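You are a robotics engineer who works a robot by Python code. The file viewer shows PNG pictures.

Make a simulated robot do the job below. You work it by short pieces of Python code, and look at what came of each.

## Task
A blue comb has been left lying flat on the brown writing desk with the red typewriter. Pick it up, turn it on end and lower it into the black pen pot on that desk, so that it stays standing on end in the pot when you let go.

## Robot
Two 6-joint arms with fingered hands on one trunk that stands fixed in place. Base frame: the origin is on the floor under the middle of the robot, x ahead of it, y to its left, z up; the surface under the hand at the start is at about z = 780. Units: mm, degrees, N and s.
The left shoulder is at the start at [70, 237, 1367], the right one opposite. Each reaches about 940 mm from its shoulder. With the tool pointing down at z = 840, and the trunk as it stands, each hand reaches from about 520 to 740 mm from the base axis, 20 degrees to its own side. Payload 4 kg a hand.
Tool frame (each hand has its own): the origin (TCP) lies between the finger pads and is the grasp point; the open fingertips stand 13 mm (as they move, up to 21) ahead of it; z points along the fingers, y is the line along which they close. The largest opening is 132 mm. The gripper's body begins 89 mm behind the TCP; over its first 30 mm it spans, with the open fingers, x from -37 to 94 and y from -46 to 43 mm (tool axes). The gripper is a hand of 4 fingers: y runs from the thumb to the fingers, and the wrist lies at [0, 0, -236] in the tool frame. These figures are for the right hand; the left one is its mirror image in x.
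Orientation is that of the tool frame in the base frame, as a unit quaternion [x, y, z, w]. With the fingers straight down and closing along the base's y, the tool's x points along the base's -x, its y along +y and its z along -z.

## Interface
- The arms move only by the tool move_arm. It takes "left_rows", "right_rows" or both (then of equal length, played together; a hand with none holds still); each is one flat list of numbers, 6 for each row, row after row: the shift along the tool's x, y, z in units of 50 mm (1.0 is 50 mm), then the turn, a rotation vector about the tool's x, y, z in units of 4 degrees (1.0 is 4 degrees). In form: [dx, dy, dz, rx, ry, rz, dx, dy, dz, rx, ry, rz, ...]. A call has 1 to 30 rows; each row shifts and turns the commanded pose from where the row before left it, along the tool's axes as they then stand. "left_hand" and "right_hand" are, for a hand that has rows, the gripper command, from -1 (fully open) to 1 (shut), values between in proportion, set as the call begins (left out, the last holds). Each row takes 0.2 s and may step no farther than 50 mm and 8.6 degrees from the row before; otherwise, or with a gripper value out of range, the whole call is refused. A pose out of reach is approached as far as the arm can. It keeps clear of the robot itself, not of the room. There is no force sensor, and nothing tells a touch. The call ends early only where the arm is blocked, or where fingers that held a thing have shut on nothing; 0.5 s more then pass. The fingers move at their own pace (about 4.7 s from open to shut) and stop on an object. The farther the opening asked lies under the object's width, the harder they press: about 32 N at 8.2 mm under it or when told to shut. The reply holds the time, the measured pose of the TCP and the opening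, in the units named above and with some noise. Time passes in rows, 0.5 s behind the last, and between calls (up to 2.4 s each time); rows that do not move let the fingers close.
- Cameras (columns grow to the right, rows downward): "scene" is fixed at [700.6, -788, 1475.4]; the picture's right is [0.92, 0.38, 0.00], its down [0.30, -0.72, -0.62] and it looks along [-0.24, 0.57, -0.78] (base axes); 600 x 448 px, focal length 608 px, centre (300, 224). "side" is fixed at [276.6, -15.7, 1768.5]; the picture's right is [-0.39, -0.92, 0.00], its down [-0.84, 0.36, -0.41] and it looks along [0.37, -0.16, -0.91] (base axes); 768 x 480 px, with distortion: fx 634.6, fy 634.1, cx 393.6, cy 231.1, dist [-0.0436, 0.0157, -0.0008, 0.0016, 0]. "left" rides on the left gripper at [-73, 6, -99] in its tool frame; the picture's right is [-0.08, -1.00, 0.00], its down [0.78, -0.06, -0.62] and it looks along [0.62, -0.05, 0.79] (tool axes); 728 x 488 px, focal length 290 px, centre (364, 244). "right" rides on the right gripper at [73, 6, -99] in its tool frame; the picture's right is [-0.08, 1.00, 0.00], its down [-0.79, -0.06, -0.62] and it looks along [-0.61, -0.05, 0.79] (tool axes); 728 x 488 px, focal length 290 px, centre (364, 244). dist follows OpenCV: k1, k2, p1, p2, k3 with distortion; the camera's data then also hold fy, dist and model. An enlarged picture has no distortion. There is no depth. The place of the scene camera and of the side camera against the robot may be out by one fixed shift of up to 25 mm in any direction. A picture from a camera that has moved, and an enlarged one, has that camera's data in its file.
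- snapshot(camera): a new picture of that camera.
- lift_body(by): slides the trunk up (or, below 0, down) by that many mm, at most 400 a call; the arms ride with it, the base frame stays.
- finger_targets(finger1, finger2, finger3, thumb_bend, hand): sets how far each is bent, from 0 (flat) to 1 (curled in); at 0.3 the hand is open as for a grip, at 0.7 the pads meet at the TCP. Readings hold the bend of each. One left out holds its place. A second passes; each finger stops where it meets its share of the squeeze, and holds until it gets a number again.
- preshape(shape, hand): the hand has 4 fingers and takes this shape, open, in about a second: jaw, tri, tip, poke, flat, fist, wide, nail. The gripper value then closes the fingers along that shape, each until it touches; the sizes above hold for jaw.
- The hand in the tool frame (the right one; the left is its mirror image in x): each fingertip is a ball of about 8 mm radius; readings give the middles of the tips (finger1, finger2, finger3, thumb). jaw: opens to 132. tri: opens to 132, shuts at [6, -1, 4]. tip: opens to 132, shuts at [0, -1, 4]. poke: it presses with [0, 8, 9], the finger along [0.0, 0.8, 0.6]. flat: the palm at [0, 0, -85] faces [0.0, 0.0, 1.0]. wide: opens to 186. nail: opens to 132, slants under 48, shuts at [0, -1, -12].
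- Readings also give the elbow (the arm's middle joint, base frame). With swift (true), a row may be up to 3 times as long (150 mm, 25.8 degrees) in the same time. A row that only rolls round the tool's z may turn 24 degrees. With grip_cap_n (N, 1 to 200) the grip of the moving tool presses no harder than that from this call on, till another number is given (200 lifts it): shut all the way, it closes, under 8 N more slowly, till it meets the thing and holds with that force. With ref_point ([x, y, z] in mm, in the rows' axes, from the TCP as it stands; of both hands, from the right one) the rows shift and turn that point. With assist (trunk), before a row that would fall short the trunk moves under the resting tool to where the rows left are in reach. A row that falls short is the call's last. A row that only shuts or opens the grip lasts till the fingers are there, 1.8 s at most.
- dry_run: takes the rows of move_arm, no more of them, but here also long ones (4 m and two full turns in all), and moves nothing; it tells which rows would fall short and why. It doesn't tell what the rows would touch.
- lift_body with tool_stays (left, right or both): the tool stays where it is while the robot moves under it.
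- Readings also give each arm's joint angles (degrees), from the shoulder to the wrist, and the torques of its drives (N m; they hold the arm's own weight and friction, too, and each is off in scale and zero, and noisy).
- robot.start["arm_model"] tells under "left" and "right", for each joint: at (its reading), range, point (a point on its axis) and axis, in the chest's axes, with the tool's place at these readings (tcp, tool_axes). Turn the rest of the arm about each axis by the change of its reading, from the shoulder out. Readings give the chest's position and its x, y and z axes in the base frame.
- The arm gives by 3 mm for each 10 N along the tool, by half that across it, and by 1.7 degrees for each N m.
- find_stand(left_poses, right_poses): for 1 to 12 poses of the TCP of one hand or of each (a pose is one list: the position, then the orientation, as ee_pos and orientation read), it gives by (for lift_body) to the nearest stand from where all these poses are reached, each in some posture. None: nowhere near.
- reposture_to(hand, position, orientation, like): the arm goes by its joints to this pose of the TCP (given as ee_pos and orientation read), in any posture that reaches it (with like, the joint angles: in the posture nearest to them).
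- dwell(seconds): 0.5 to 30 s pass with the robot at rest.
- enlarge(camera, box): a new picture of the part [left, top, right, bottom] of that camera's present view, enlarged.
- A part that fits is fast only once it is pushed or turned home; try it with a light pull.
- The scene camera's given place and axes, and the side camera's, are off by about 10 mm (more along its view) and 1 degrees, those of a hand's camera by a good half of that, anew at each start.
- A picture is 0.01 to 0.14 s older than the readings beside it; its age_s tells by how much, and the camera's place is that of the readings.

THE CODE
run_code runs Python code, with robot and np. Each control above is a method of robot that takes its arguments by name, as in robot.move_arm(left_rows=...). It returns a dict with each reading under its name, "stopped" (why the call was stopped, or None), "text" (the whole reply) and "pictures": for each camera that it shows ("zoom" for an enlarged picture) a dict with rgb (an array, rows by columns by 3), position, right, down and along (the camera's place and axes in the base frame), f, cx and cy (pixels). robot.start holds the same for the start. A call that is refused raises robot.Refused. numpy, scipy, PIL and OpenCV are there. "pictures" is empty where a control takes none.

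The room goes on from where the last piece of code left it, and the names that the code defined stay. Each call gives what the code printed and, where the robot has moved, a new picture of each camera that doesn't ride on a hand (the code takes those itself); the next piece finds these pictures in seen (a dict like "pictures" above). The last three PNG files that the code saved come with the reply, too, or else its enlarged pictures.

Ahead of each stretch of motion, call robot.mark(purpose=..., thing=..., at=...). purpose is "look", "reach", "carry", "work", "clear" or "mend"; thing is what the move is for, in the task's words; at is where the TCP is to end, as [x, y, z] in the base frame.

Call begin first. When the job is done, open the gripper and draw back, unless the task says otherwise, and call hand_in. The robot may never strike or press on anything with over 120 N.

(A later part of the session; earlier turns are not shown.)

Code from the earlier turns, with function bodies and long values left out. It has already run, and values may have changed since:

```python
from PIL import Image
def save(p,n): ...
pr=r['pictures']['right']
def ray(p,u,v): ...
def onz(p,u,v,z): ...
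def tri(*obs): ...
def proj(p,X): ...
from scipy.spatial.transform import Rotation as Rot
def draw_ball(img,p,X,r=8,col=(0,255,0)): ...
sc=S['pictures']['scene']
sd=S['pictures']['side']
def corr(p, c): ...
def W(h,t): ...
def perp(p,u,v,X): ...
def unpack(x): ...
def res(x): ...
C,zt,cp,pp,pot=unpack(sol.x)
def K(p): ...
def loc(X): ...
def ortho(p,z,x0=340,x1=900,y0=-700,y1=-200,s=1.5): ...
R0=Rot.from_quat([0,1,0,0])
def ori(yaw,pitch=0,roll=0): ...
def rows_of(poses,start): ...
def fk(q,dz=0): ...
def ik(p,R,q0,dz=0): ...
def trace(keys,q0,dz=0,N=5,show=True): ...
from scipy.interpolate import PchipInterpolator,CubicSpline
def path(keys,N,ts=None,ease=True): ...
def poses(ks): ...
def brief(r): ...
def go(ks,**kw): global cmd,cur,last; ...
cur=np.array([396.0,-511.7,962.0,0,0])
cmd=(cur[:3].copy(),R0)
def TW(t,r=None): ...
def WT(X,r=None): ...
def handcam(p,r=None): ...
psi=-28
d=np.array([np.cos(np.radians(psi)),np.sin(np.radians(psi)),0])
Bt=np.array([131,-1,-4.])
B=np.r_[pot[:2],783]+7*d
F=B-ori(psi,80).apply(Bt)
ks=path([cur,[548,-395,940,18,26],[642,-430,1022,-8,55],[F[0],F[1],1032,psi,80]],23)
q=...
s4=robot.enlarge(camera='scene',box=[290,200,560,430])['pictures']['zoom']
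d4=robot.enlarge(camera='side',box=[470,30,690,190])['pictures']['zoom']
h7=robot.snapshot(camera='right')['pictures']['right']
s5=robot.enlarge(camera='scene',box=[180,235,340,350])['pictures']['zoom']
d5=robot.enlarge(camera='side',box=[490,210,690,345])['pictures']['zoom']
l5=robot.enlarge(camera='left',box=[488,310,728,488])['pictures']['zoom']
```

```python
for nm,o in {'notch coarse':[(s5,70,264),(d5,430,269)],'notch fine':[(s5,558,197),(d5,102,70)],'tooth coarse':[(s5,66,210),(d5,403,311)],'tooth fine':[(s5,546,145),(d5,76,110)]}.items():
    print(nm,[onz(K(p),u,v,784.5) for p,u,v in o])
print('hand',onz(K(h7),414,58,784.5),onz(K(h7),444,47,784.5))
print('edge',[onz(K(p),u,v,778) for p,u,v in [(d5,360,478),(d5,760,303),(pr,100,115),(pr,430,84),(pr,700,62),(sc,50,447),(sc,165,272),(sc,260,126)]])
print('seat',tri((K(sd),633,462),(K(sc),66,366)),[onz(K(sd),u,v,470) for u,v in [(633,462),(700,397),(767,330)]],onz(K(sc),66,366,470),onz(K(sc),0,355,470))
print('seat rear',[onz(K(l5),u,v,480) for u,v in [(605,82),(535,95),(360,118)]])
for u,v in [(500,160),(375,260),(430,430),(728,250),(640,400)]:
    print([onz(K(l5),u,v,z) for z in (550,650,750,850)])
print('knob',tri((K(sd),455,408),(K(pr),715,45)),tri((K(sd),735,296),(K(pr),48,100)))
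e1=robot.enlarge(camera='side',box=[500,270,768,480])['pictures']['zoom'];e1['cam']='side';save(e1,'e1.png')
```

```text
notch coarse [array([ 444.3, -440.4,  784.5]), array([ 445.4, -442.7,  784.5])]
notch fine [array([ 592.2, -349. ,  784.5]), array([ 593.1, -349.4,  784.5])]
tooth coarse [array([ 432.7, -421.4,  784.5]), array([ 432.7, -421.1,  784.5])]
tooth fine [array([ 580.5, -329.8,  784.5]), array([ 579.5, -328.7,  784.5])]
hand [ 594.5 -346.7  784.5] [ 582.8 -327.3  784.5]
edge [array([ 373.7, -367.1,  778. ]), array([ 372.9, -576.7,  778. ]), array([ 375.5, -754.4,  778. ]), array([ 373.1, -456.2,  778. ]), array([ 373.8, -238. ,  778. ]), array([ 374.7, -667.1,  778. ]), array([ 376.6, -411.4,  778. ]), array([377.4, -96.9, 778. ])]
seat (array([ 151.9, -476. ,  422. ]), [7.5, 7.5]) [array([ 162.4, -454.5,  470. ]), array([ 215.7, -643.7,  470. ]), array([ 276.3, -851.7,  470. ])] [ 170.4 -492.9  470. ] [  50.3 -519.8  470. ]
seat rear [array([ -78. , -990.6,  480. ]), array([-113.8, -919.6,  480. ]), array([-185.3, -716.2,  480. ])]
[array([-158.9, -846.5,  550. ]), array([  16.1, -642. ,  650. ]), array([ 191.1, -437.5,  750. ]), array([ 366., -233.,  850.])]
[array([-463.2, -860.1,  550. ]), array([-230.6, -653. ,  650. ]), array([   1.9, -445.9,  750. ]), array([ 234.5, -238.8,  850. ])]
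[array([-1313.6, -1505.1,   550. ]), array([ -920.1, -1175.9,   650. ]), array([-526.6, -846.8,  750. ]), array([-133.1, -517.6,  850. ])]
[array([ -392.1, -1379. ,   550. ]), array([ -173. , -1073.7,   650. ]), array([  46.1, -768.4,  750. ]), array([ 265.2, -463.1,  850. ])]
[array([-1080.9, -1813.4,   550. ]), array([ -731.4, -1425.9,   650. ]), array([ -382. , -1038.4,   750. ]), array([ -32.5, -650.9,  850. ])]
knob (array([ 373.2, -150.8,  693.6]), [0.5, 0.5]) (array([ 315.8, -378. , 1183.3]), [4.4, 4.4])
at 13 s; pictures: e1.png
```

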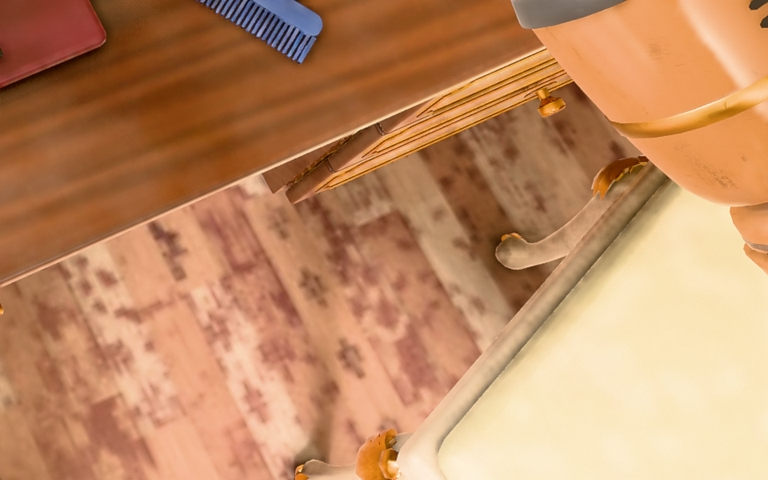

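```python
c0=np.array([445,-440.5]);a=np.array([np.cos(np.radians(31.9)),np.sin(np.radians(31.9))]);n=np.array([-a[1],a[0]])
def Pc(s,w): return c0+s*a+w*n
def unori(R):
    y,r,p=(R*R0.inv()).as_euler('ZXY',degrees=True);return [y,-p,r]
Rm=Rot.from_quat(last['right_orientation']);cmd=(np.array(last['right_ee_pos']),Rm);cur=np.r_[cmd[0],unori(Rm)];print(cur)
def tcp_for(X,t,*o): return np.r_[np.array(X)-ori(*o).apply(np.array(t,float)),o]
q0=np.array(last['right_joint angles'])
for ps_,yf in [(-15,-35),(-25,-35)]:
    Y=-90+ps_
    A_=tcp_for(np.r_[Pc(84,2),792],[0,74,5],Y,0,0)
    B_=tcp_for(np.r_[Pc(84,2)+[-118,-20],792],[0,74,5],Y,0,35)
    C_=tcp_for(np.r_[Pc(28,2)+[-118,-20],782],[0,-1,5],Y,0,90)
    th=31.9-ps_
    keys=[cur,A_+[0,0,30,0,0,0],A_,B_,C_,C_+[0,0,60,0,0,0],[520,-440,1000,(Y+yf)/2,th/2,50],[707,-453,1050,yf,th,10],[707,-453,932,yf,th,10],[640,-410,1030,yf,th,10]]
    trace(keys,q0)
    print(robot.dry_run(right_rows=rows_of(poses(np.array(keys[1:],float)),cmd))['text']);print()
```

```text
[ 556.7 -398.2  953.7   14.4   29.9    0.2]
[ 443.8 -375.3  827.  -105.     0.     0. ] [  0.1  24.4   0.   99.2  24.7 -98.5  18.9] 0.0 elbow [ 101.7 -385.2 1040.8] wrist [ 443.8 -375.2 1063.3]
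[ 443.8 -375.3  797.  -105.     0.     0. ] [ -0.1  22.5   0.   94.8  22.6 -94.4  16.8] 0.0 elbow [ 100.8 -374.2 1036. ] wrist [ 443.8 -375.2 1033.3]
[ 335.9 -398.   753.7 -105.     0.    35. ] [-37.9  26.9   0.  108.8   0.6 -38.6  37.5] 0.0 elbow [-101.9 -399.2 1095.8] wrist [ 205.1 -362.8  947.2]
[ 344.9 -442.7  783.  -105.     0.    90. ] [ -31.6   17.     0.    71.9 -148.4  -49.1  173.8] 0.0 elbow [ -83.3 -341.7 1058.8] wrist [ 116.7 -381.5  783. ]
[ 344.9 -442.7  843.  -105.     0.    90. ] [ -39.9   21.2    0.    88.4 -137.3  -43.3  164.4] 0.0 elbow [-120.3 -366.7 1090.6] wrist [ 116.7 -381.5  843. ]
[ 520.  -440.  1000.   -70.    23.4   50. ] [-25.   60.8   0.  123.4   8.6 -46.1  40.6] 0.0 elbow [  24.4 -549.8 1195.5] wrist [ 331.8 -408.3 1139.3]
[ 707.  -453.  1050.   -35.    46.9   10. ] [ 24.   22.4   0.   93.8   2.4 -74.2 -51.3] 0.0 elbow [ 233.  -373.7 1077. ] wrist [ 549.6 -376.9 1209. ]
[ 707.  -453.   932.   -35.    46.9   10. ] [ 18.9  18.6   0.   81.6  -2.2 -57.2 -49.2] 0.0 elbow [ 209.3 -351.1 1055.8] wrist [ 549.6 -376.9 1091. ]
[ 640.  -410.  1030.   -35.    46.9   10. ] [ 12.3  20.3   0.  108.5  -1.4 -78.  -47.4] 0.0 elbow [ 172.2 -361.4 1045.4] wrist [ 482.6 -333.9 1189. ]
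every row is in reach
right fingertips at the last pose, as now bent (base frame): [[679.0, -312.0, 1038.0], [638.0, -400.0, 1038.0], [701.0, -335.0, 1071.0], [625.0, -417.0, 1035.0]]

[ 448.2 -363.1  827.  -115.     0.     0. ] [  0.9  22.2   0.   99.2  22.5 -99.5  28.5] 0.0 elbow [ 106.5 -372.1 1035.7] wrist [ 448.2 -363.1 1063.3]
[ 448.2 -363.1  797.  -115.     0.     0. ] [  0.7  20.5   0.   94.8  20.6 -95.2  26.7] 0.0 elbow [ 105.2 -362.1 1031.7] wrist [ 448.2 -363.1 1033.3]
[ 339.7 -387.6  753.7 -115.     0.    35. ] [-35.5  20.    0.  109.7  -8.3 -45.3  45.3] 0.0 elbow [-100.2 -359.5 1074.6] wrist [ 216.9 -330.2  947.2]
[ 345.2 -441.9  783.  -115.     0.    90. ] [ -30.7   12.6    0.    74.1 -137.5  -49.4  161.8] 0.0 elbow [ -82.1 -315.  1050.4] wrist [ 131.1 -342.   783. ]
[ 345.2 -441.9  843.  -115.     0.    90. ] [ -38.3   15.7    0.    90.3 -127.   -44.5  151.5] 0.0 elbow [-119.6 -334.1 1077. ] wrist [ 131.1 -342.   843. ]
[ 520.  -440.  1000.   -75.    28.4   50. ] [-19.3  45.8   0.  124.8  -0.  -58.3  33.4] 0.0 elbow [  16.6 -493.8 1120.9] wrist [ 337.2 -372.4 1133.5]
[ 707.  -453.  1050.   -35.    56.9   10. ] [ 19.2  20.1   0.   96.2  -7.7 -64.6 -47.1] 0.0 elbow [ 209.8 -359.8 1059.3] wrist [ 532.  -357.8 1177. ]
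[ 707.  -453.   932.   -35.    56.9   10. ] [ 15.2  16.1   0.   82.3 -14.8 -47.5 -41.4] 0.0 elbow [ 190.  -336.4 1042.9] wrist [ 532.  -357.8 1059. ]
[ 640.  -410.  1030.   -35.    56.9   10. ] [  7.7  16.6   0.  109.7 -12.8 -67.7 -44.7] 0.0 elbow [ 146.9 -339.4 1030.9] wrist [ 465.  -314.8 1157. ]
every row is in reach
right fingertips at the last pose, as now bent (base frame): [[681.0, -313.0, 1034.0], [637.0, -399.0, 1036.0], [698.0, -333.0, 1072.0], [624.0, -416.0, 1033.0]]
at 13 s; pictures: scene, side
```

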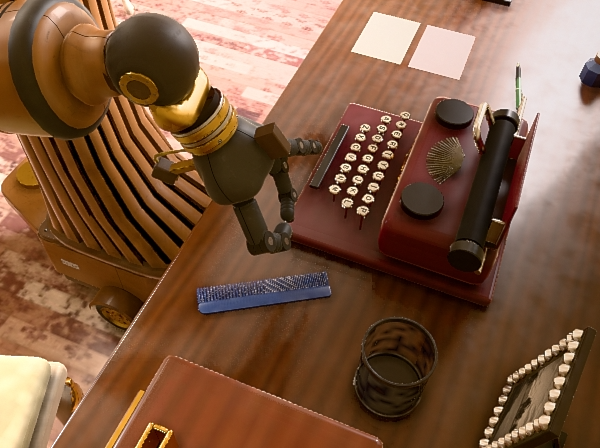

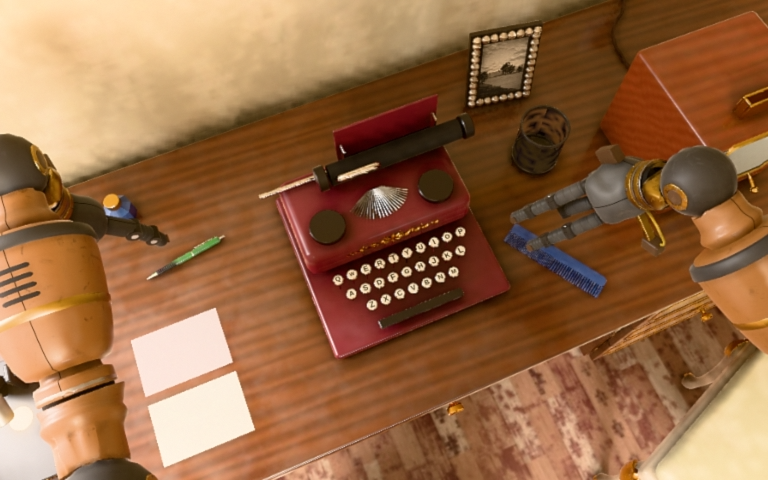

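```python
def path2(keys,N,ts=None,acc=0.2):
    keys=np.array(keys,float)
    ts=np.linspace(0,1,len(keys)) if ts is None else np.array(ts)
    m=(np.arange(N)+0.5)/N;v=np.minimum(1,np.minimum(m,1-m)/acc);u=np.cumsum(v)/v.sum()
    return PchipInterpolator(ts,keys)(u)
def chk(ks,show=False):
    r=np.array(rows_of(poses(ks),cmd)).reshape(-1,6)
    q=np.array(last['right_joint angles']);Q=[q]
    for k in ks:
        q,e=ik(k[:3],ori(*k[3:]),q);Q.append(q)
        if show: print(k,q)
    print('rows',len(r),'max mm',np.linalg.norm(r[:,:3],axis=1).max()*50,'max deg',np.linalg.norm(r[:,3:],axis=1).max()*4,'max joint step',np.abs(np.diff(Q,axis=0)).max(0))
Y=-120
A_=tcp_for(np.r_[Pc(90,0),790],[0,74,5],Y,0,-3);print(A_)
ks=list(path2([cur,[490,-375,890,-65,10,-1.5],A_+[0,0,14,0,0,0]],21,ts=[0,0.56,1],acc=0.15))+[A_+[0,0,7,0,0,0],A_+[0,0,2.5,0,0,0],A_]
chk(ks)
robot.mark(purpose='mend',thing='blue comb',at=[float(v) for v in A_[:3]])
r=robot.preshape(shape='jaw',hand='right');brief(r)
go(ks,right_hand=-1)
h8=robot.snapshot(camera='right')['pictures']['right'];h8['cam']='right';save(h8,'h8.png')
s6=robot.enlarge(camera='scene',box=[170,220,340,345])['pictures']['zoom'];s6['cam']='scene';save(s6,'s6.png')
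```

```text
[ 457.6 -356.1  798.9 -120.     0.    -3. ]
rows 24 max mm 11.590022385295235 max deg 8.57543400340034 max joint step [0.9 3.7 0.  1.5 6.4 5.1 7.4]
{'stopped': None, 'time': 13.6, 'right_ee_pos': [556.9, -397.7, 953.6], 'right_orientation': [-0.123, 0.958, 0.034, 0.256], 'right_finger_gap': 131.3, 'right_shape': 'jaw', 'right_bend': [0.29, 0.34, 0.29, 0.32], 'right_fingertips': [[23.3, 75.9, 4.8], [0.2, 65.9, 7.5], [-23.5, 74.8, 4.9], [0.0, -71.2, 5.5]], 'right_joint angles': [1.5, 41.1, 0.0, 106.6, 44.5, -74.0, -93.5], 'right_joint torques': [6.87, 12.75, 0.88, 8.26, 0.05, 0.14, -0.07], 'right_elbow': [108.3, -471.8, 1097.4]}
{'stopped': None, 'time': 18.7, 'right_ee_pos': [457.7, -356.8, 799.7], 'right_orientation': [0.865, 0.502, -0.011, -0.019], 'right_finger_gap': 131.0, 'right_shape': 'jaw', 'right_bend': [0.3, 0.3, 0.3, 0.31], 'right_fingertips': [[22.4, 73.5, 4.9], [0.1, 74.0, 5.1], [-22.4, 74.4, 5.0], [0.3, -75.0, 2.8]], 'right_joint angles': [4.0, 19.3, 0.0, 91.7, 20.8, -97.8, 30.6], 'right_joint torques': [5.67, 6.6, 0.23, 8.68, 0.09, -0.42, -0.08], 'right_elbow': [125.2, -355.8, 1030.6]}
at 19 s; pictures: scene, side, h8.png, s6.png
```

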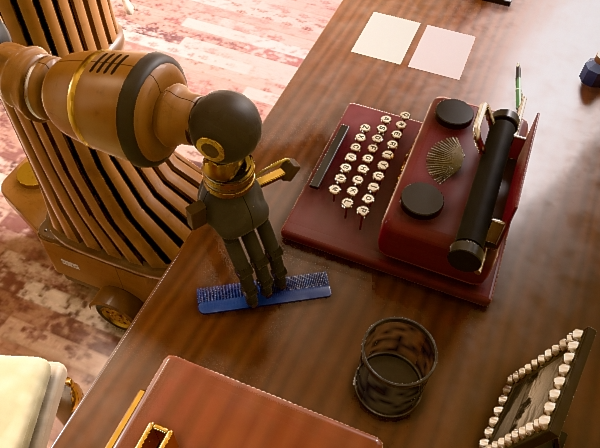

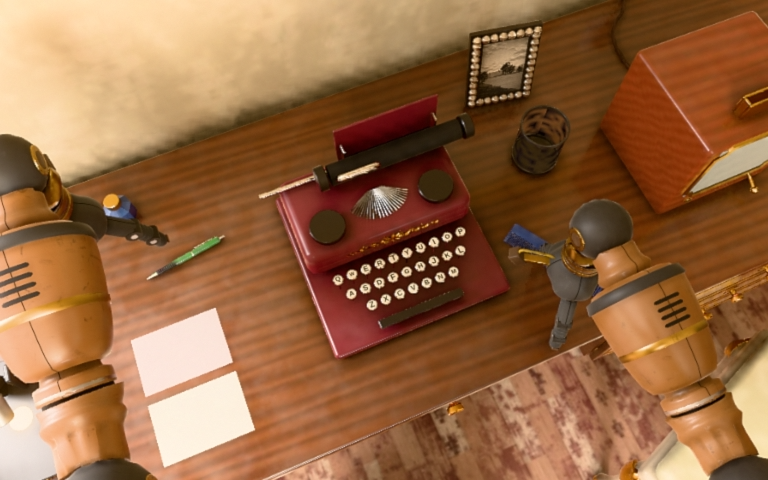

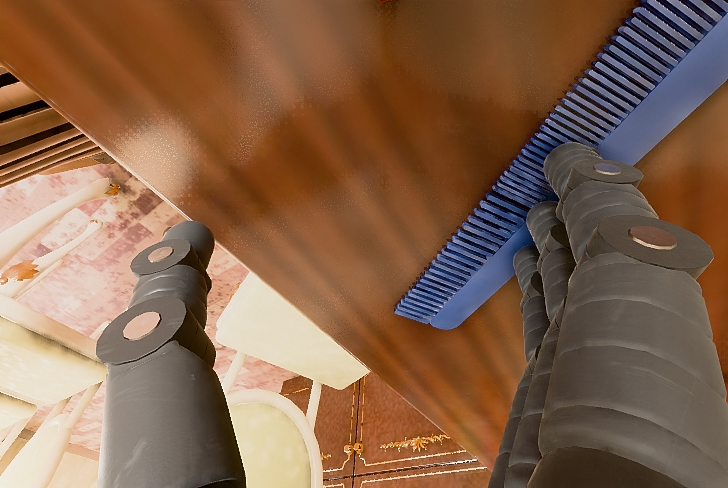

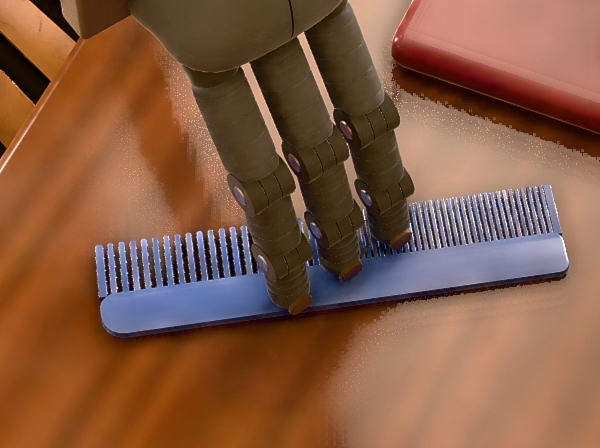

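```python
b0=np.r_[Pc(90,0),789.4];b1=b0+[-126,-35,0]
us=path2([[0],[1]],12)[:,0]
def phi_of(u):
    w=np.clip((u-0.3)/0.7,0,1);return -3+38*w**1.3
ks=[tcp_for(b0+(b1-b0)*u,[0,74,5],Y,0,phi_of(u)) for u in us]
for k in ks: print(k,'thumb',k[:3]+ori(*k[3:]).apply([0,-76,4]))
chk(ks)
robot.mark(purpose='mend',thing='blue comb',at=[float(v) for v in ks[-1][:3]])
go(ks)
h9=robot.snapshot(camera='right')['pictures']['right'];h9['cam']='right';save(h9,'h9.png')
s7=robot.enlarge(camera='scene',box=[70,260,260,400])['pictures']['zoom'];s7['cam']='scene';save(s7,'s7.png')
print(unori(Rot.from_quat(last['right_orientation'])),TW([0,74,5]))
```

```text
[ 454.9 -356.9  798.3 -120.     0.    -3. ] thumb [ 389.  -318.8  798.2]
[ 446.8 -359.1  798.3 -120.     0.    -3. ] thumb [ 380.9 -321.1  798.2]
[ 433.7 -362.8  798.3 -120.     0.    -3. ] thumb [ 367.8 -324.7  798.2]
[ 420.7 -366.4  798.3 -120.     0.    -3. ] thumb [ 354.8 -328.3  798.2]
[ 407.4 -369.8  794.5 -120.     0.    -0.1] thumb [ 341.5 -331.8  790.7]
[ 394.2 -373.4  788.6 -120.     0.     4.5] thumb [ 328.8 -335.6  778.7]
[ 381.5 -377.2  781.7 -120.     0.     9.8] thumb [ 317.2 -340.1  764.8]
[ 369.5 -381.4  774.1 -120.     0.    15.8] thumb [ 307.1 -345.4  749.6]
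[ 358.3 -386.1  766.1 -120.     0.    22.2] thumb [ 298.7 -351.7  733.7]
[ 348.1 -391.4  757.9 -120.     0.    29. ] thumb [ 292.3 -359.1  717.5]
[ 342.3 -394.9  752.7 -120.     0.    33.5] thumb [ 289.3 -364.4  707.5]
[ 340.4 -396.2  751.1 -120.     0.    35. ] thumb [ 288.5 -366.2  704.2]
rows 12 max mm 14.955548512781961 max deg 6.833302416790211 max joint step [5.3 2.  0.  3.7 8.3 9.5 3.5]
{'stopped': None, 'time': 21.6, 'right_ee_pos': [341.2, -396.8, 751.9], 'right_orientation': [0.824, 0.479, 0.153, 0.262], 'right_finger_gap': 131.0, 'right_shape': 'jaw', 'right_bend': [0.3, 0.3, 0.29, 0.31], 'right_fingertips': [[22.4, 73.5, 4.9], [0.3, 74.5, 6.0], [-22.8, 73.7, 6.9], [0.3, -75.0, 2.8]], 'right_joint angles': [-34.6, 19.5, 0.0, 109.0, -10.9, -47.1, 50.4], 'right_joint torques': [-2.82, 5.12, 0.16, 7.38, 0.02, -0.26, -0.03], 'right_elbow': [-97.8, -356.9, 1070.9]}
[np.float64(-119.68585963280908), np.float64(-0.0805713033941425), np.float64(35.315493925964226)] [ 396.2 -428.1  790.6]
at 22 s; pictures: scene, side, h9.png, s7.png
```

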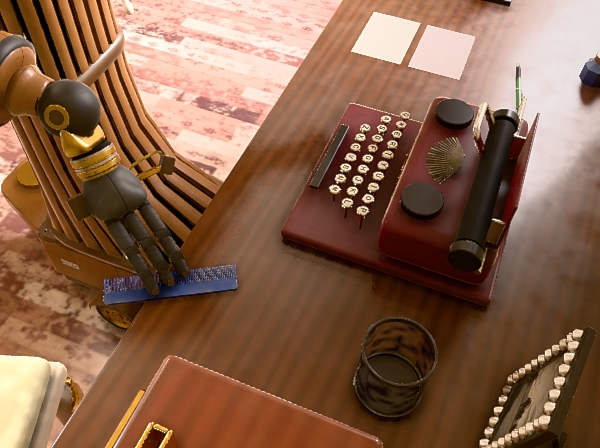

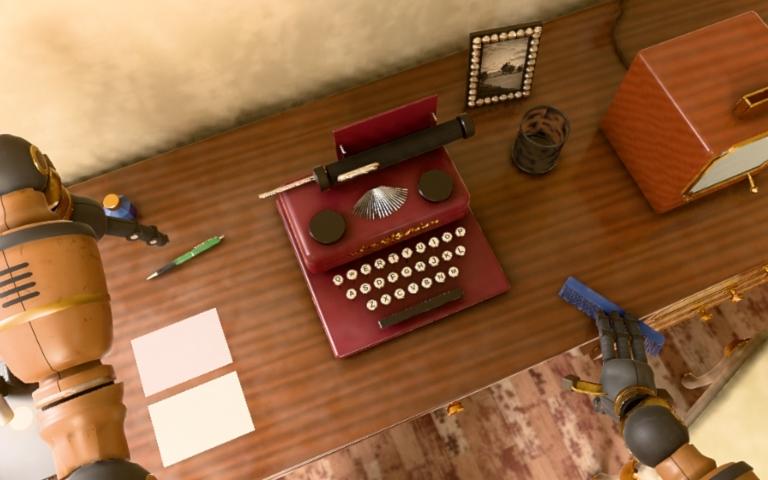

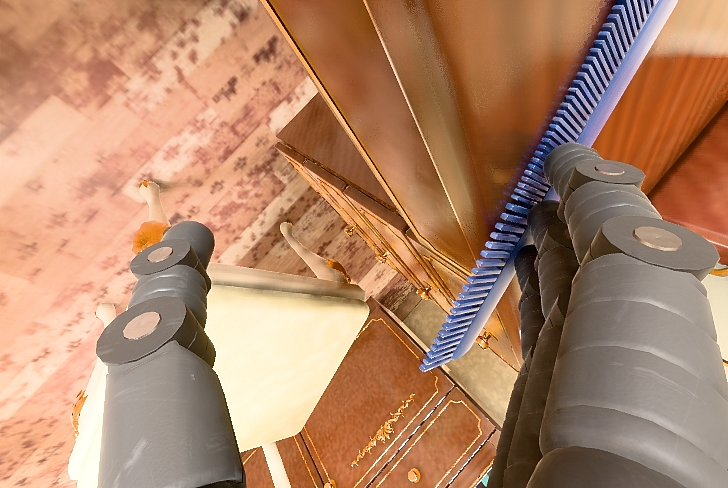

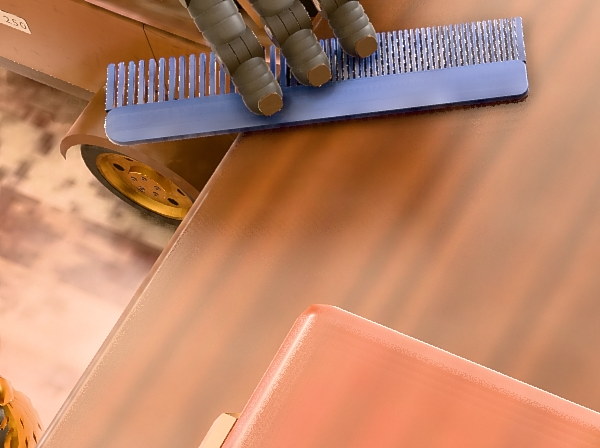

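```python
d7=robot.enlarge(camera='side',box=[540,262,700,367])['pictures']['zoom'];d7['cam']='side';save(d7,'d7.png')
for nm,o in {'notch coarse':[(s7,106,110)],'notch fine':[(s7,526,61)],'tooth coarse':[(s7,109,65)],'tooth fine':[(s7,521,17)]}.items():
    print(nm,[onz(K(p),u,v,784.5) for p,u,v in o])
print(onz(K(s7),238,133,779),tri((K(s7),109,65),(K(h9),422,371)))
```

```text
notch coarse [array([ 322.5, -475.9,  784.5])]
notch fine [array([ 473.4, -386.7,  784.5])]
tooth coarse [array([ 311.3, -456.5,  784.5])]
tooth fine [array([ 461.6, -367.1,  784.5])]
[ 376.2 -462.   779. ] (array([ 311.8, -456.2,  783.4]), [0.9, 0.9])
at 22 s; pictures: d7.png
```

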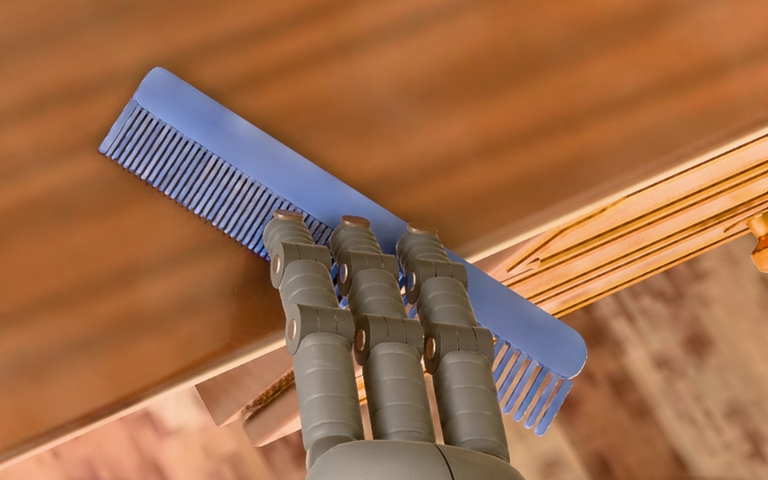

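```python
print([onz(K(d7),u,v,784.5) for u,v in [(572,379),(132,98),(540,435),(99,150)]])
c0=np.array([323.2,-475.5]);a=np.array([np.cos(np.radians(30.6)),np.sin(np.radians(30.6))]);n=np.array([-a[1],a[0]])
C_=tcp_for(np.r_[Pc(31,-1.5),783],[0,0,5],Y,0,90);print(C_)
N=15
ks=path2([cur,C_],N)
lift=np.array([5,9,11,12,12,11,10,8.5,7,5.5,4,2.5,1.2,0.4,0]);ks[:,2]+=lift
ok=True
for i,k in enumerate(ks):
    g=max(50,131-28*0.2*(i+1));Rk=ori(*k[3:])
    f=k[:3]+Rk.apply([0,g/2+8,11]);t=k[:3]+Rk.apply([0,-g/2-10,11])
    print(k,'finger',f,'thumb',t,'end in tool',Rk.inv().apply(np.r_[Pc(0,23),782]-k[:3]))
    ok&=(t[0]<362) and (t[2]<765) and (i<2 or f[2]>796)
chk(ks);dr=robot.dry_run(right_rows=rows_of(poses(ks),cmd));print(dr['text'],ok)
if ok and dr['text'].startswith('every'):
    robot.mark(purpose='reach',thing='blue comb',at=[float(v) for v in C_[:3]])
    go(ks,right_hand=1-2*50/132)
    h10=robot.snapshot(camera='right')['pictures']['right'];h10['cam']='right';save(h10,'h10.png')
    s8=robot.enlarge(camera='scene',box=[60,215,250,355])['pictures']['zoom'];s8['cam']='scene';save(s8,'s8.png')
    d8=robot.enlarge(camera='side',box=[540,262,716,377])['pictures']['zoom'];d8['cam']='side';save(d8,'d8.png')
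```

```text
[array([ 324.3, -477.2,  784.5]), array([ 473.5, -387. ,  784.5]), array([ 312. , -456.6,  784.5]), array([ 461. , -366.7,  784.5])]
[ 346.3 -458.5  783.  -120.     0.    90. ]
[ 340.5 -397.1  756.5 -120.     0.    35.8] finger [ 395.8 -429.   788.9] thumb [ 295.  -370.8  705.1] end in tool [-65.3  18.3 -18.2]
[ 340.8 -399.7  761.8 -120.     0.    38.1] finger [ 392.9 -429.8  795. ] thumb [ 299.  -375.5  710.1] end in tool [-63.2  14.5 -14.2]
[ 341.2 -404.   766.  -120.     0.    41.9] finger [ 389.5 -431.9  801.3] thumb [ 304.3 -382.7  713.1] end in tool [-59.6  10.8 -11.8]
[ 341.7 -409.2  769.7 -120.     0.    46.5] finger [ 385.7 -434.6  807.3] thumb [ 310.2 -391.   715.5] end in tool [-55.4   6.9 -10.5]
[ 342.1 -414.4  772.4 -120.     0.    51. ] finger [ 382.  -437.4  811.7] thumb [ 316.1 -399.3  717.6] end in tool [-51.1   3.8 -10.6]
[ 342.6 -419.6  774.  -120.     0.    55.6] finger [ 378.2 -440.1  814.6] thumb [ 321.8 -407.5  719.4] end in tool [-46.9   1.6 -11.8]
[ 343.1 -424.8  775.7 -120.     0.    60.2] finger [ 374.6 -442.9  817. ] thumb [ 327.3 -415.6  721.7] end in tool [-42.6  -0.5 -13.5]
[ 343.6 -430.   776.9 -120.     0.    64.8] finger [ 371.1 -445.8  818.4] thumb [ 332.7 -423.6  724.1] end in tool [-38.4  -1.7 -15.7]
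[ 344.1 -435.1  778.  -120.     0.    69.4] finger [ 367.8 -448.8  819.3] thumb [ 337.7 -431.4  727.1] end in tool [-34.1  -2.6 -18.2]
[ 344.6 -440.3  779.2 -120.     0.    74. ] finger [ 364.6 -451.9  819.9] thumb [ 342.4 -439.1  730.5] end in tool [-29.9  -3.1 -20.9]
[ 345.1 -445.5  780.3 -120.     0.    78.5] finger [ 361.8 -455.2  820. ] thumb [ 346.7 -446.5  734.3] end in tool [-25.6  -3.1 -23.9]
[ 345.6 -450.7  781.5 -120.     0.    83.1] finger [ 359.2 -458.6  819.8] thumb [ 350.7 -453.7  738.6] end in tool [-21.4  -2.7 -26.9]
[ 346.  -455.   782.4 -120.     0.    86.9] finger [ 357.2 -461.5  818.9] thumb [ 353.7 -459.5  742.8] end in tool [-17.8  -2.  -29.5]
[ 346.2 -457.6  783.  -120.     0.    89.2] finger [ 356.2 -463.4  817.1] thumb [ 355.3 -462.9  746.5] end in tool [-15.7  -1.4 -31. ]
[ 346.3 -458.5  783.  -120.     0.    90. ] finger [ 355.8 -464.   816. ] thumb [ 355.8 -464.   748. ] end in tool [-15.   -1.  -31.6]
rows 15 max mm 6.37326954623722 max deg 4.5833333333333455 max joint step [ 1.9  0.9  0.   4.7 14.5  4.8 13.3]
every row is in reach
right fingertips at the last pose, as now bent (base frame): [[362.0, -442.0, 857.0], [352.0, -462.0, 857.0], [340.0, -482.0, 857.0], [349.0, -461.0, 708.0]] True
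{'stopped': None, 'time': 25.1, 'right_ee_pos': [348.3, -458.6, 783.2], 'right_orientation': [0.61, 0.356, 0.355, 0.613], 'right_finger_gap': 53.3, 'right_shape': 'jaw', 'right_bend': [0.55, 0.55, 0.55, 0.53], 'right_fingertips': [[22.9, 32.6, 4.6], [0.4, 31.6, 5.5], [-23.8, 33.5, 5.5], [-0.2, -38.2, 2.2]], 'right_joint angles': [-29.5, 12.5, 0.0, 73.6, -131.6, -50.6, 157.6], 'right_joint torques': [-2.01, 4.84, 0.15, 6.75, -0.14, -0.96, -0.11], 'right_elbow': [-70.6, -316.0, 1045.9]}
at 25 s; pictures: scene, side, h10.png, s8.png, d8.png
```

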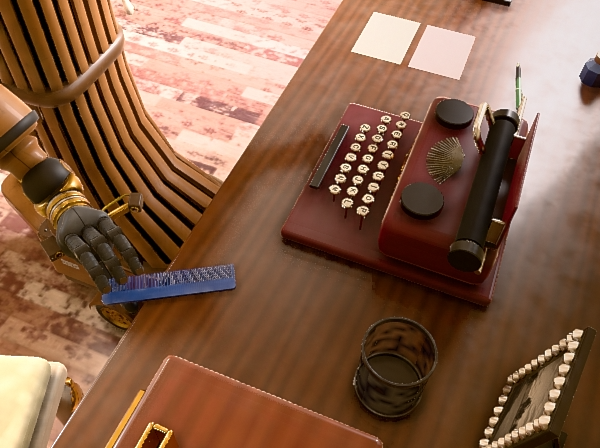

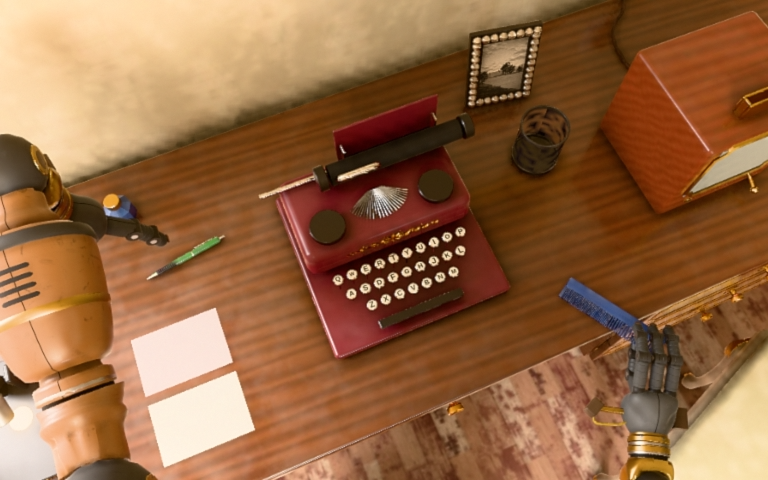

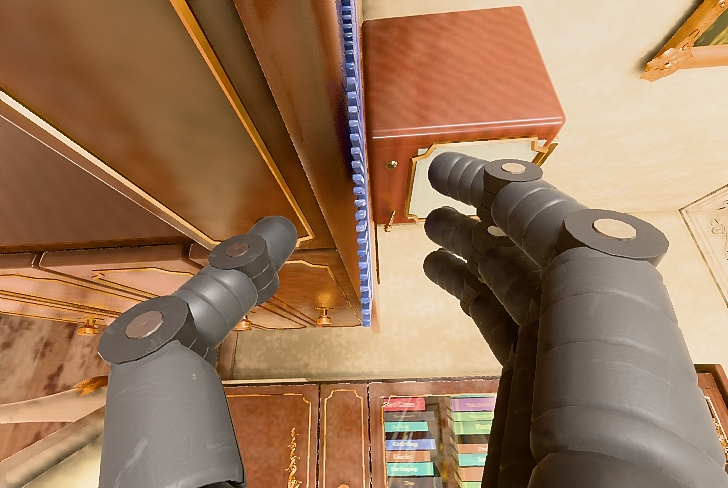

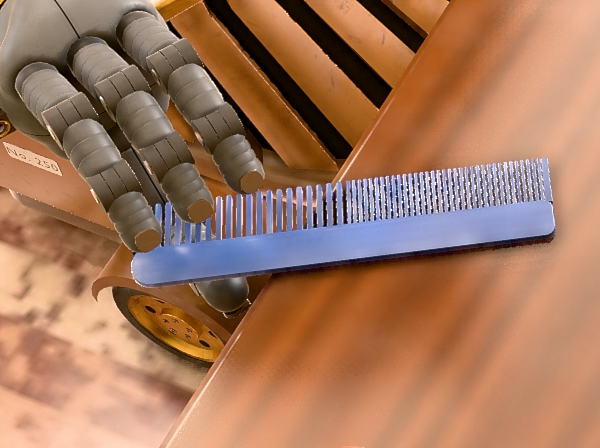

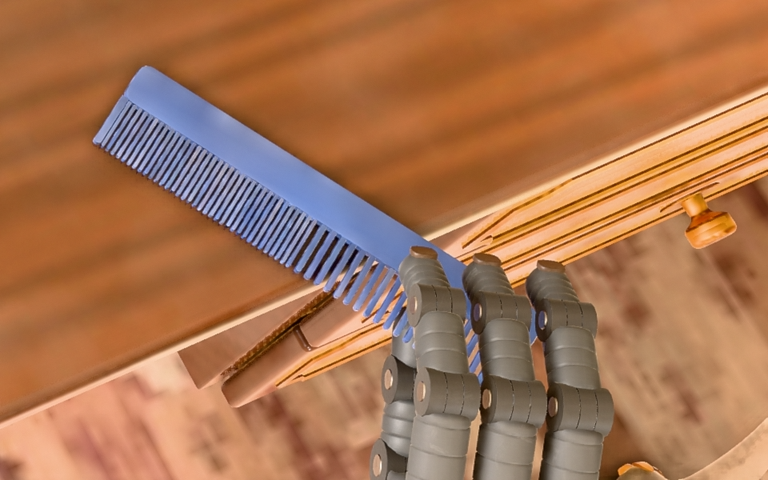

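```python
e0=onz(K(s8),134,254,784.5);e1_=onz(K(s8),552,201,784.5);print(e0,e1_,onz(K(d8),123,96,784.5))
c0=e0[:2]+[0.8,0];a=(e1_-e0)[:2];a/=np.linalg.norm(a);n=np.array([-a[1],a[0]]);print(np.degrees(np.arctan2(a[1],a[0])))
for t in ([23,8,5],[0,8,5],[-23,8,5],[0,-10,4]):
    X=TW(t);X2=cur[:3]+ori(*cur[3:]).apply(t);print(t,X,[(X[:2]-c0)@a,(X[:2]-c0)@n],[(X2[:2]-c0)@a,(X2[:2]-c0)@n])
for p,nm in((s8,'a.png'),(d8,'b.png')):
    img=p['rgb'].copy()
    for t in ([23,33,5],[0,32,5],[-23,33,5],[0,-38,3]): draw_ball(img,K(p),TW(t))
    for t in ([23,1,5],[0,1,5],[-23,1,5]): draw_ball(img,K(p),TW(t),1.5,(255,0,0))
    Image.fromarray(img).save(nm)
```

```text
[ 321.6 -477.3  784.5] [ 470.7 -386.6  784.5] [ 470.7 -386.7  784.5]
31.291402859320296
[23, 8, 5] [ 364.  -441.1  791.1] [np.float64(54.37500831517317), np.float64(9.346488970858005)] [np.float64(52.754755751679916), np.float64(10.284031877028575)]
[0, 8, 5] [ 352.6 -461.   791.2] [np.float64(34.26901512486551), np.float64(-1.8223555237141005)] [np.float64(32.58205151932701), np.float64(-0.7641355707435729)]
[-23, 8, 5] [ 341.3 -481.   791.3] [np.float64(14.163021934557857), np.float64(-12.991200018286206)] [np.float64(12.409347286974109), np.float64(-11.81230301851572)]
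[0, -10, 4] [ 351.8 -460.6  773.2] [np.float64(33.75646941667074), np.float64(-1.024017152587212)] [np.float64(32.1016964129021), np.float64(0.11293852631526978)]
at 25 s; pictures: a.png, b.png
```

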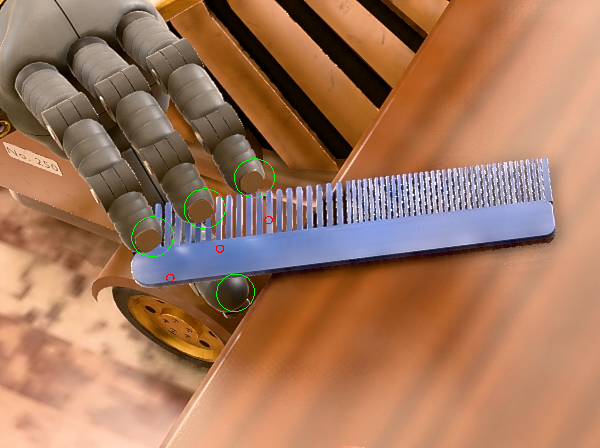

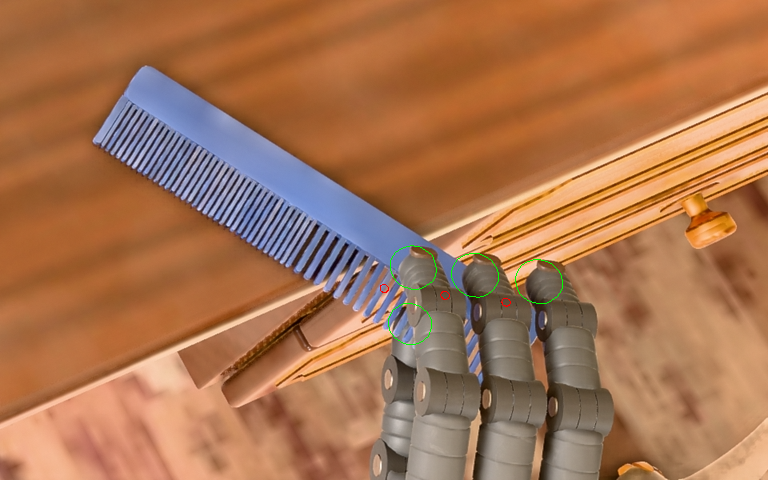

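```python
k=cur+[0,0,0.7,0,0,0]
robot.mark(purpose='reach',thing='blue comb',at=[float(v) for v in k[:3]])
go([k]*10,right_hand=1,grip_cap_n=15)
h11=robot.snapshot(camera='right')['pictures']['right'];h11['cam']='right';save(h11,'h11.png')
s9=robot.enlarge(camera='scene',box=[60,215,250,355])['pictures']['zoom'];s9['cam']='scene';save(s9,'s9.png')
```

```text
{'stopped': None, 'time': 29.0, 'right_ee_pos': [348.4, -458.6, 783.4], 'right_orientation': [0.611, 0.355, 0.355, 0.613], 'right_finger_gap': 0.7, 'right_shape': 'jaw', 'right_bend': [0.71, 0.71, 0.71, 0.68], 'right_fingertips': [[23.1, 5.9, 5.3], [0.1, 5.1, 5.5], [-23.4, 5.6, 5.1], [-0.1, -11.9, 2.6]], 'right_joint angles': [-29.5, 12.5, 0.0, 73.6, -131.6, -50.6, 157.6], 'right_joint torques': [-3.69, 4.5, -0.18, 5.68, 0.0, -0.78, -0.15], 'right_elbow': [-70.6, -316.0, 1045.9]}
at 29 s; pictures: scene, side, h11.png, s9.png
```

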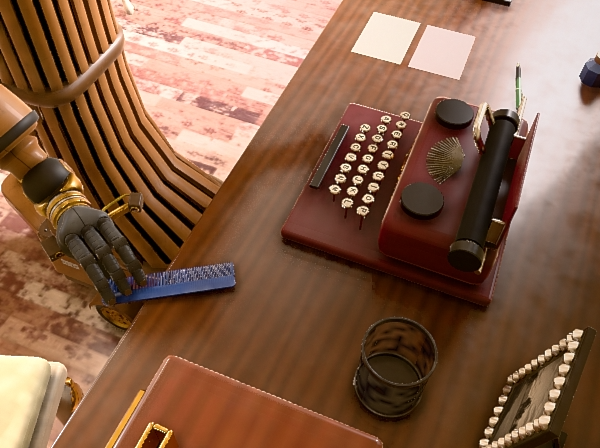

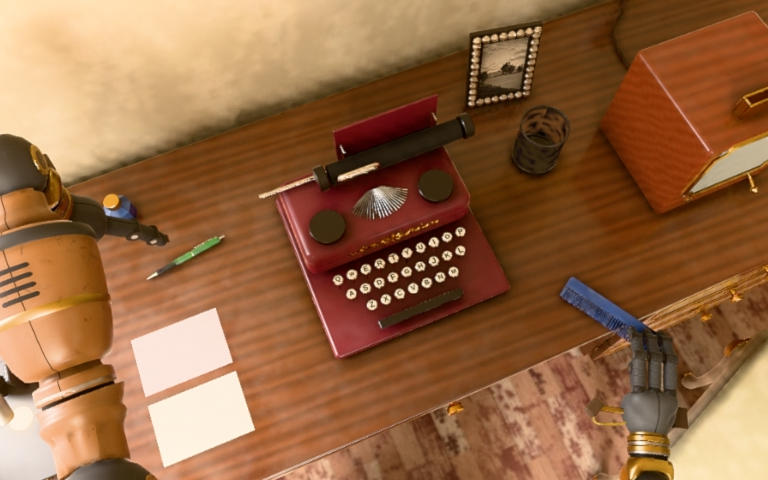

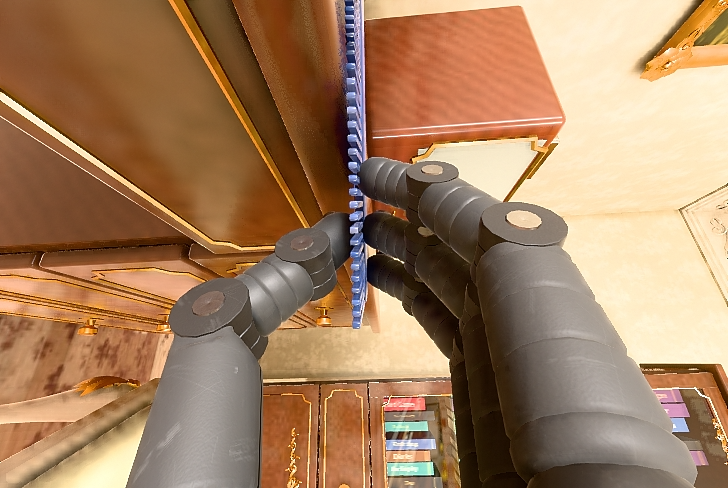

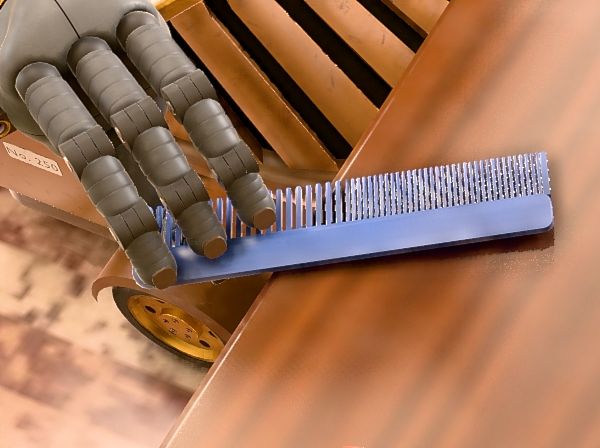

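```python
ks=path2([cur,cur+[3,0,25,0,0,0],[395,-460,860,-114,5,86]],7,ts=[0,0.33,1],acc=0.25)
chk(ks,True)
robot.mark(purpose='carry',thing='blue comb',at=[395,-460,860])
go(ks)
h12=robot.snapshot(camera='right')['pictures']['right'];h12['cam']='right';save(h12,'h12.png')
s10=robot.enlarge(camera='scene',box=[100,190,300,340])['pictures']['zoom'];s10['cam']='scene';save(s10,'s10.png')
d10=robot.enlarge(camera='side',box=[535,225,711,345])['pictures']['zoom'];d10['cam']='side';save(d10,'d10.png')
```

```text
[ 346.4 -458.5  787.8 -120.     0.    90. ] [ -30.2   12.6    0.    75.2 -130.5  -50.   156.4]
[ 347.8 -458.5  800.1 -120.     0.    90. ] [ -31.7   13.1    0.    78.7 -128.4  -48.8  154.1]
[ 351.  -458.5  814.4 -119.9    0.1   89.9] [ -33.1   13.8    0.    82.6 -125.7  -47.4  151.2]
[ 359.7 -458.8  828.9 -118.9    0.9   89.3] [ -34.1   14.8    0.    86.8 -121.8  -45.1  147.2]
[ 373.8 -459.3  843.4 -117.     2.5   88. ] [ -34.6   16.1    0.    91.  -116.3  -42.1  141.7]
[ 389.3 -459.8  855.8 -114.8    4.3   86.5] [ -34.4   17.3    0.    94.5 -110.   -39.3  135.5]
[ 395. -460.  860. -114.    5.   86.] [ -34.2   17.8    0.    95.7 -107.6  -38.5  133.2]
rows 7 max mm 20.241374704616515 max deg 1.4874647245079013 max joint step [1.5 1.3 0.  4.2 6.3 3.  6.2]
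{'stopped': None, 'time': 30.7, 'right_ee_pos': [396.2, -460.9, 858.4], 'right_orientation': [0.629, 0.374, 0.342, 0.59], 'right_finger_gap': 1.1, 'right_shape': 'jaw', 'right_bend': [0.71, 0.71, 0.71, 0.68], 'right_fingertips': [[23.1, 5.9, 5.3], [0.1, 5.1, 5.5], [-23.4, 5.6, 5.1], [-0.1, -11.9, 2.6]], 'right_joint angles': [-34.2, 17.8, 0.0, 95.7, -107.3, -38.5, 132.7], 'right_joint torques': [-1.35, 6.88, 0.68, 9.75, -0.34, -0.8, -0.09], 'right_elbow': [-97.5, -345.2, 1064.6]}
at 31 s; pictures: scene, side, h12.png, s10.png, d10.png
```

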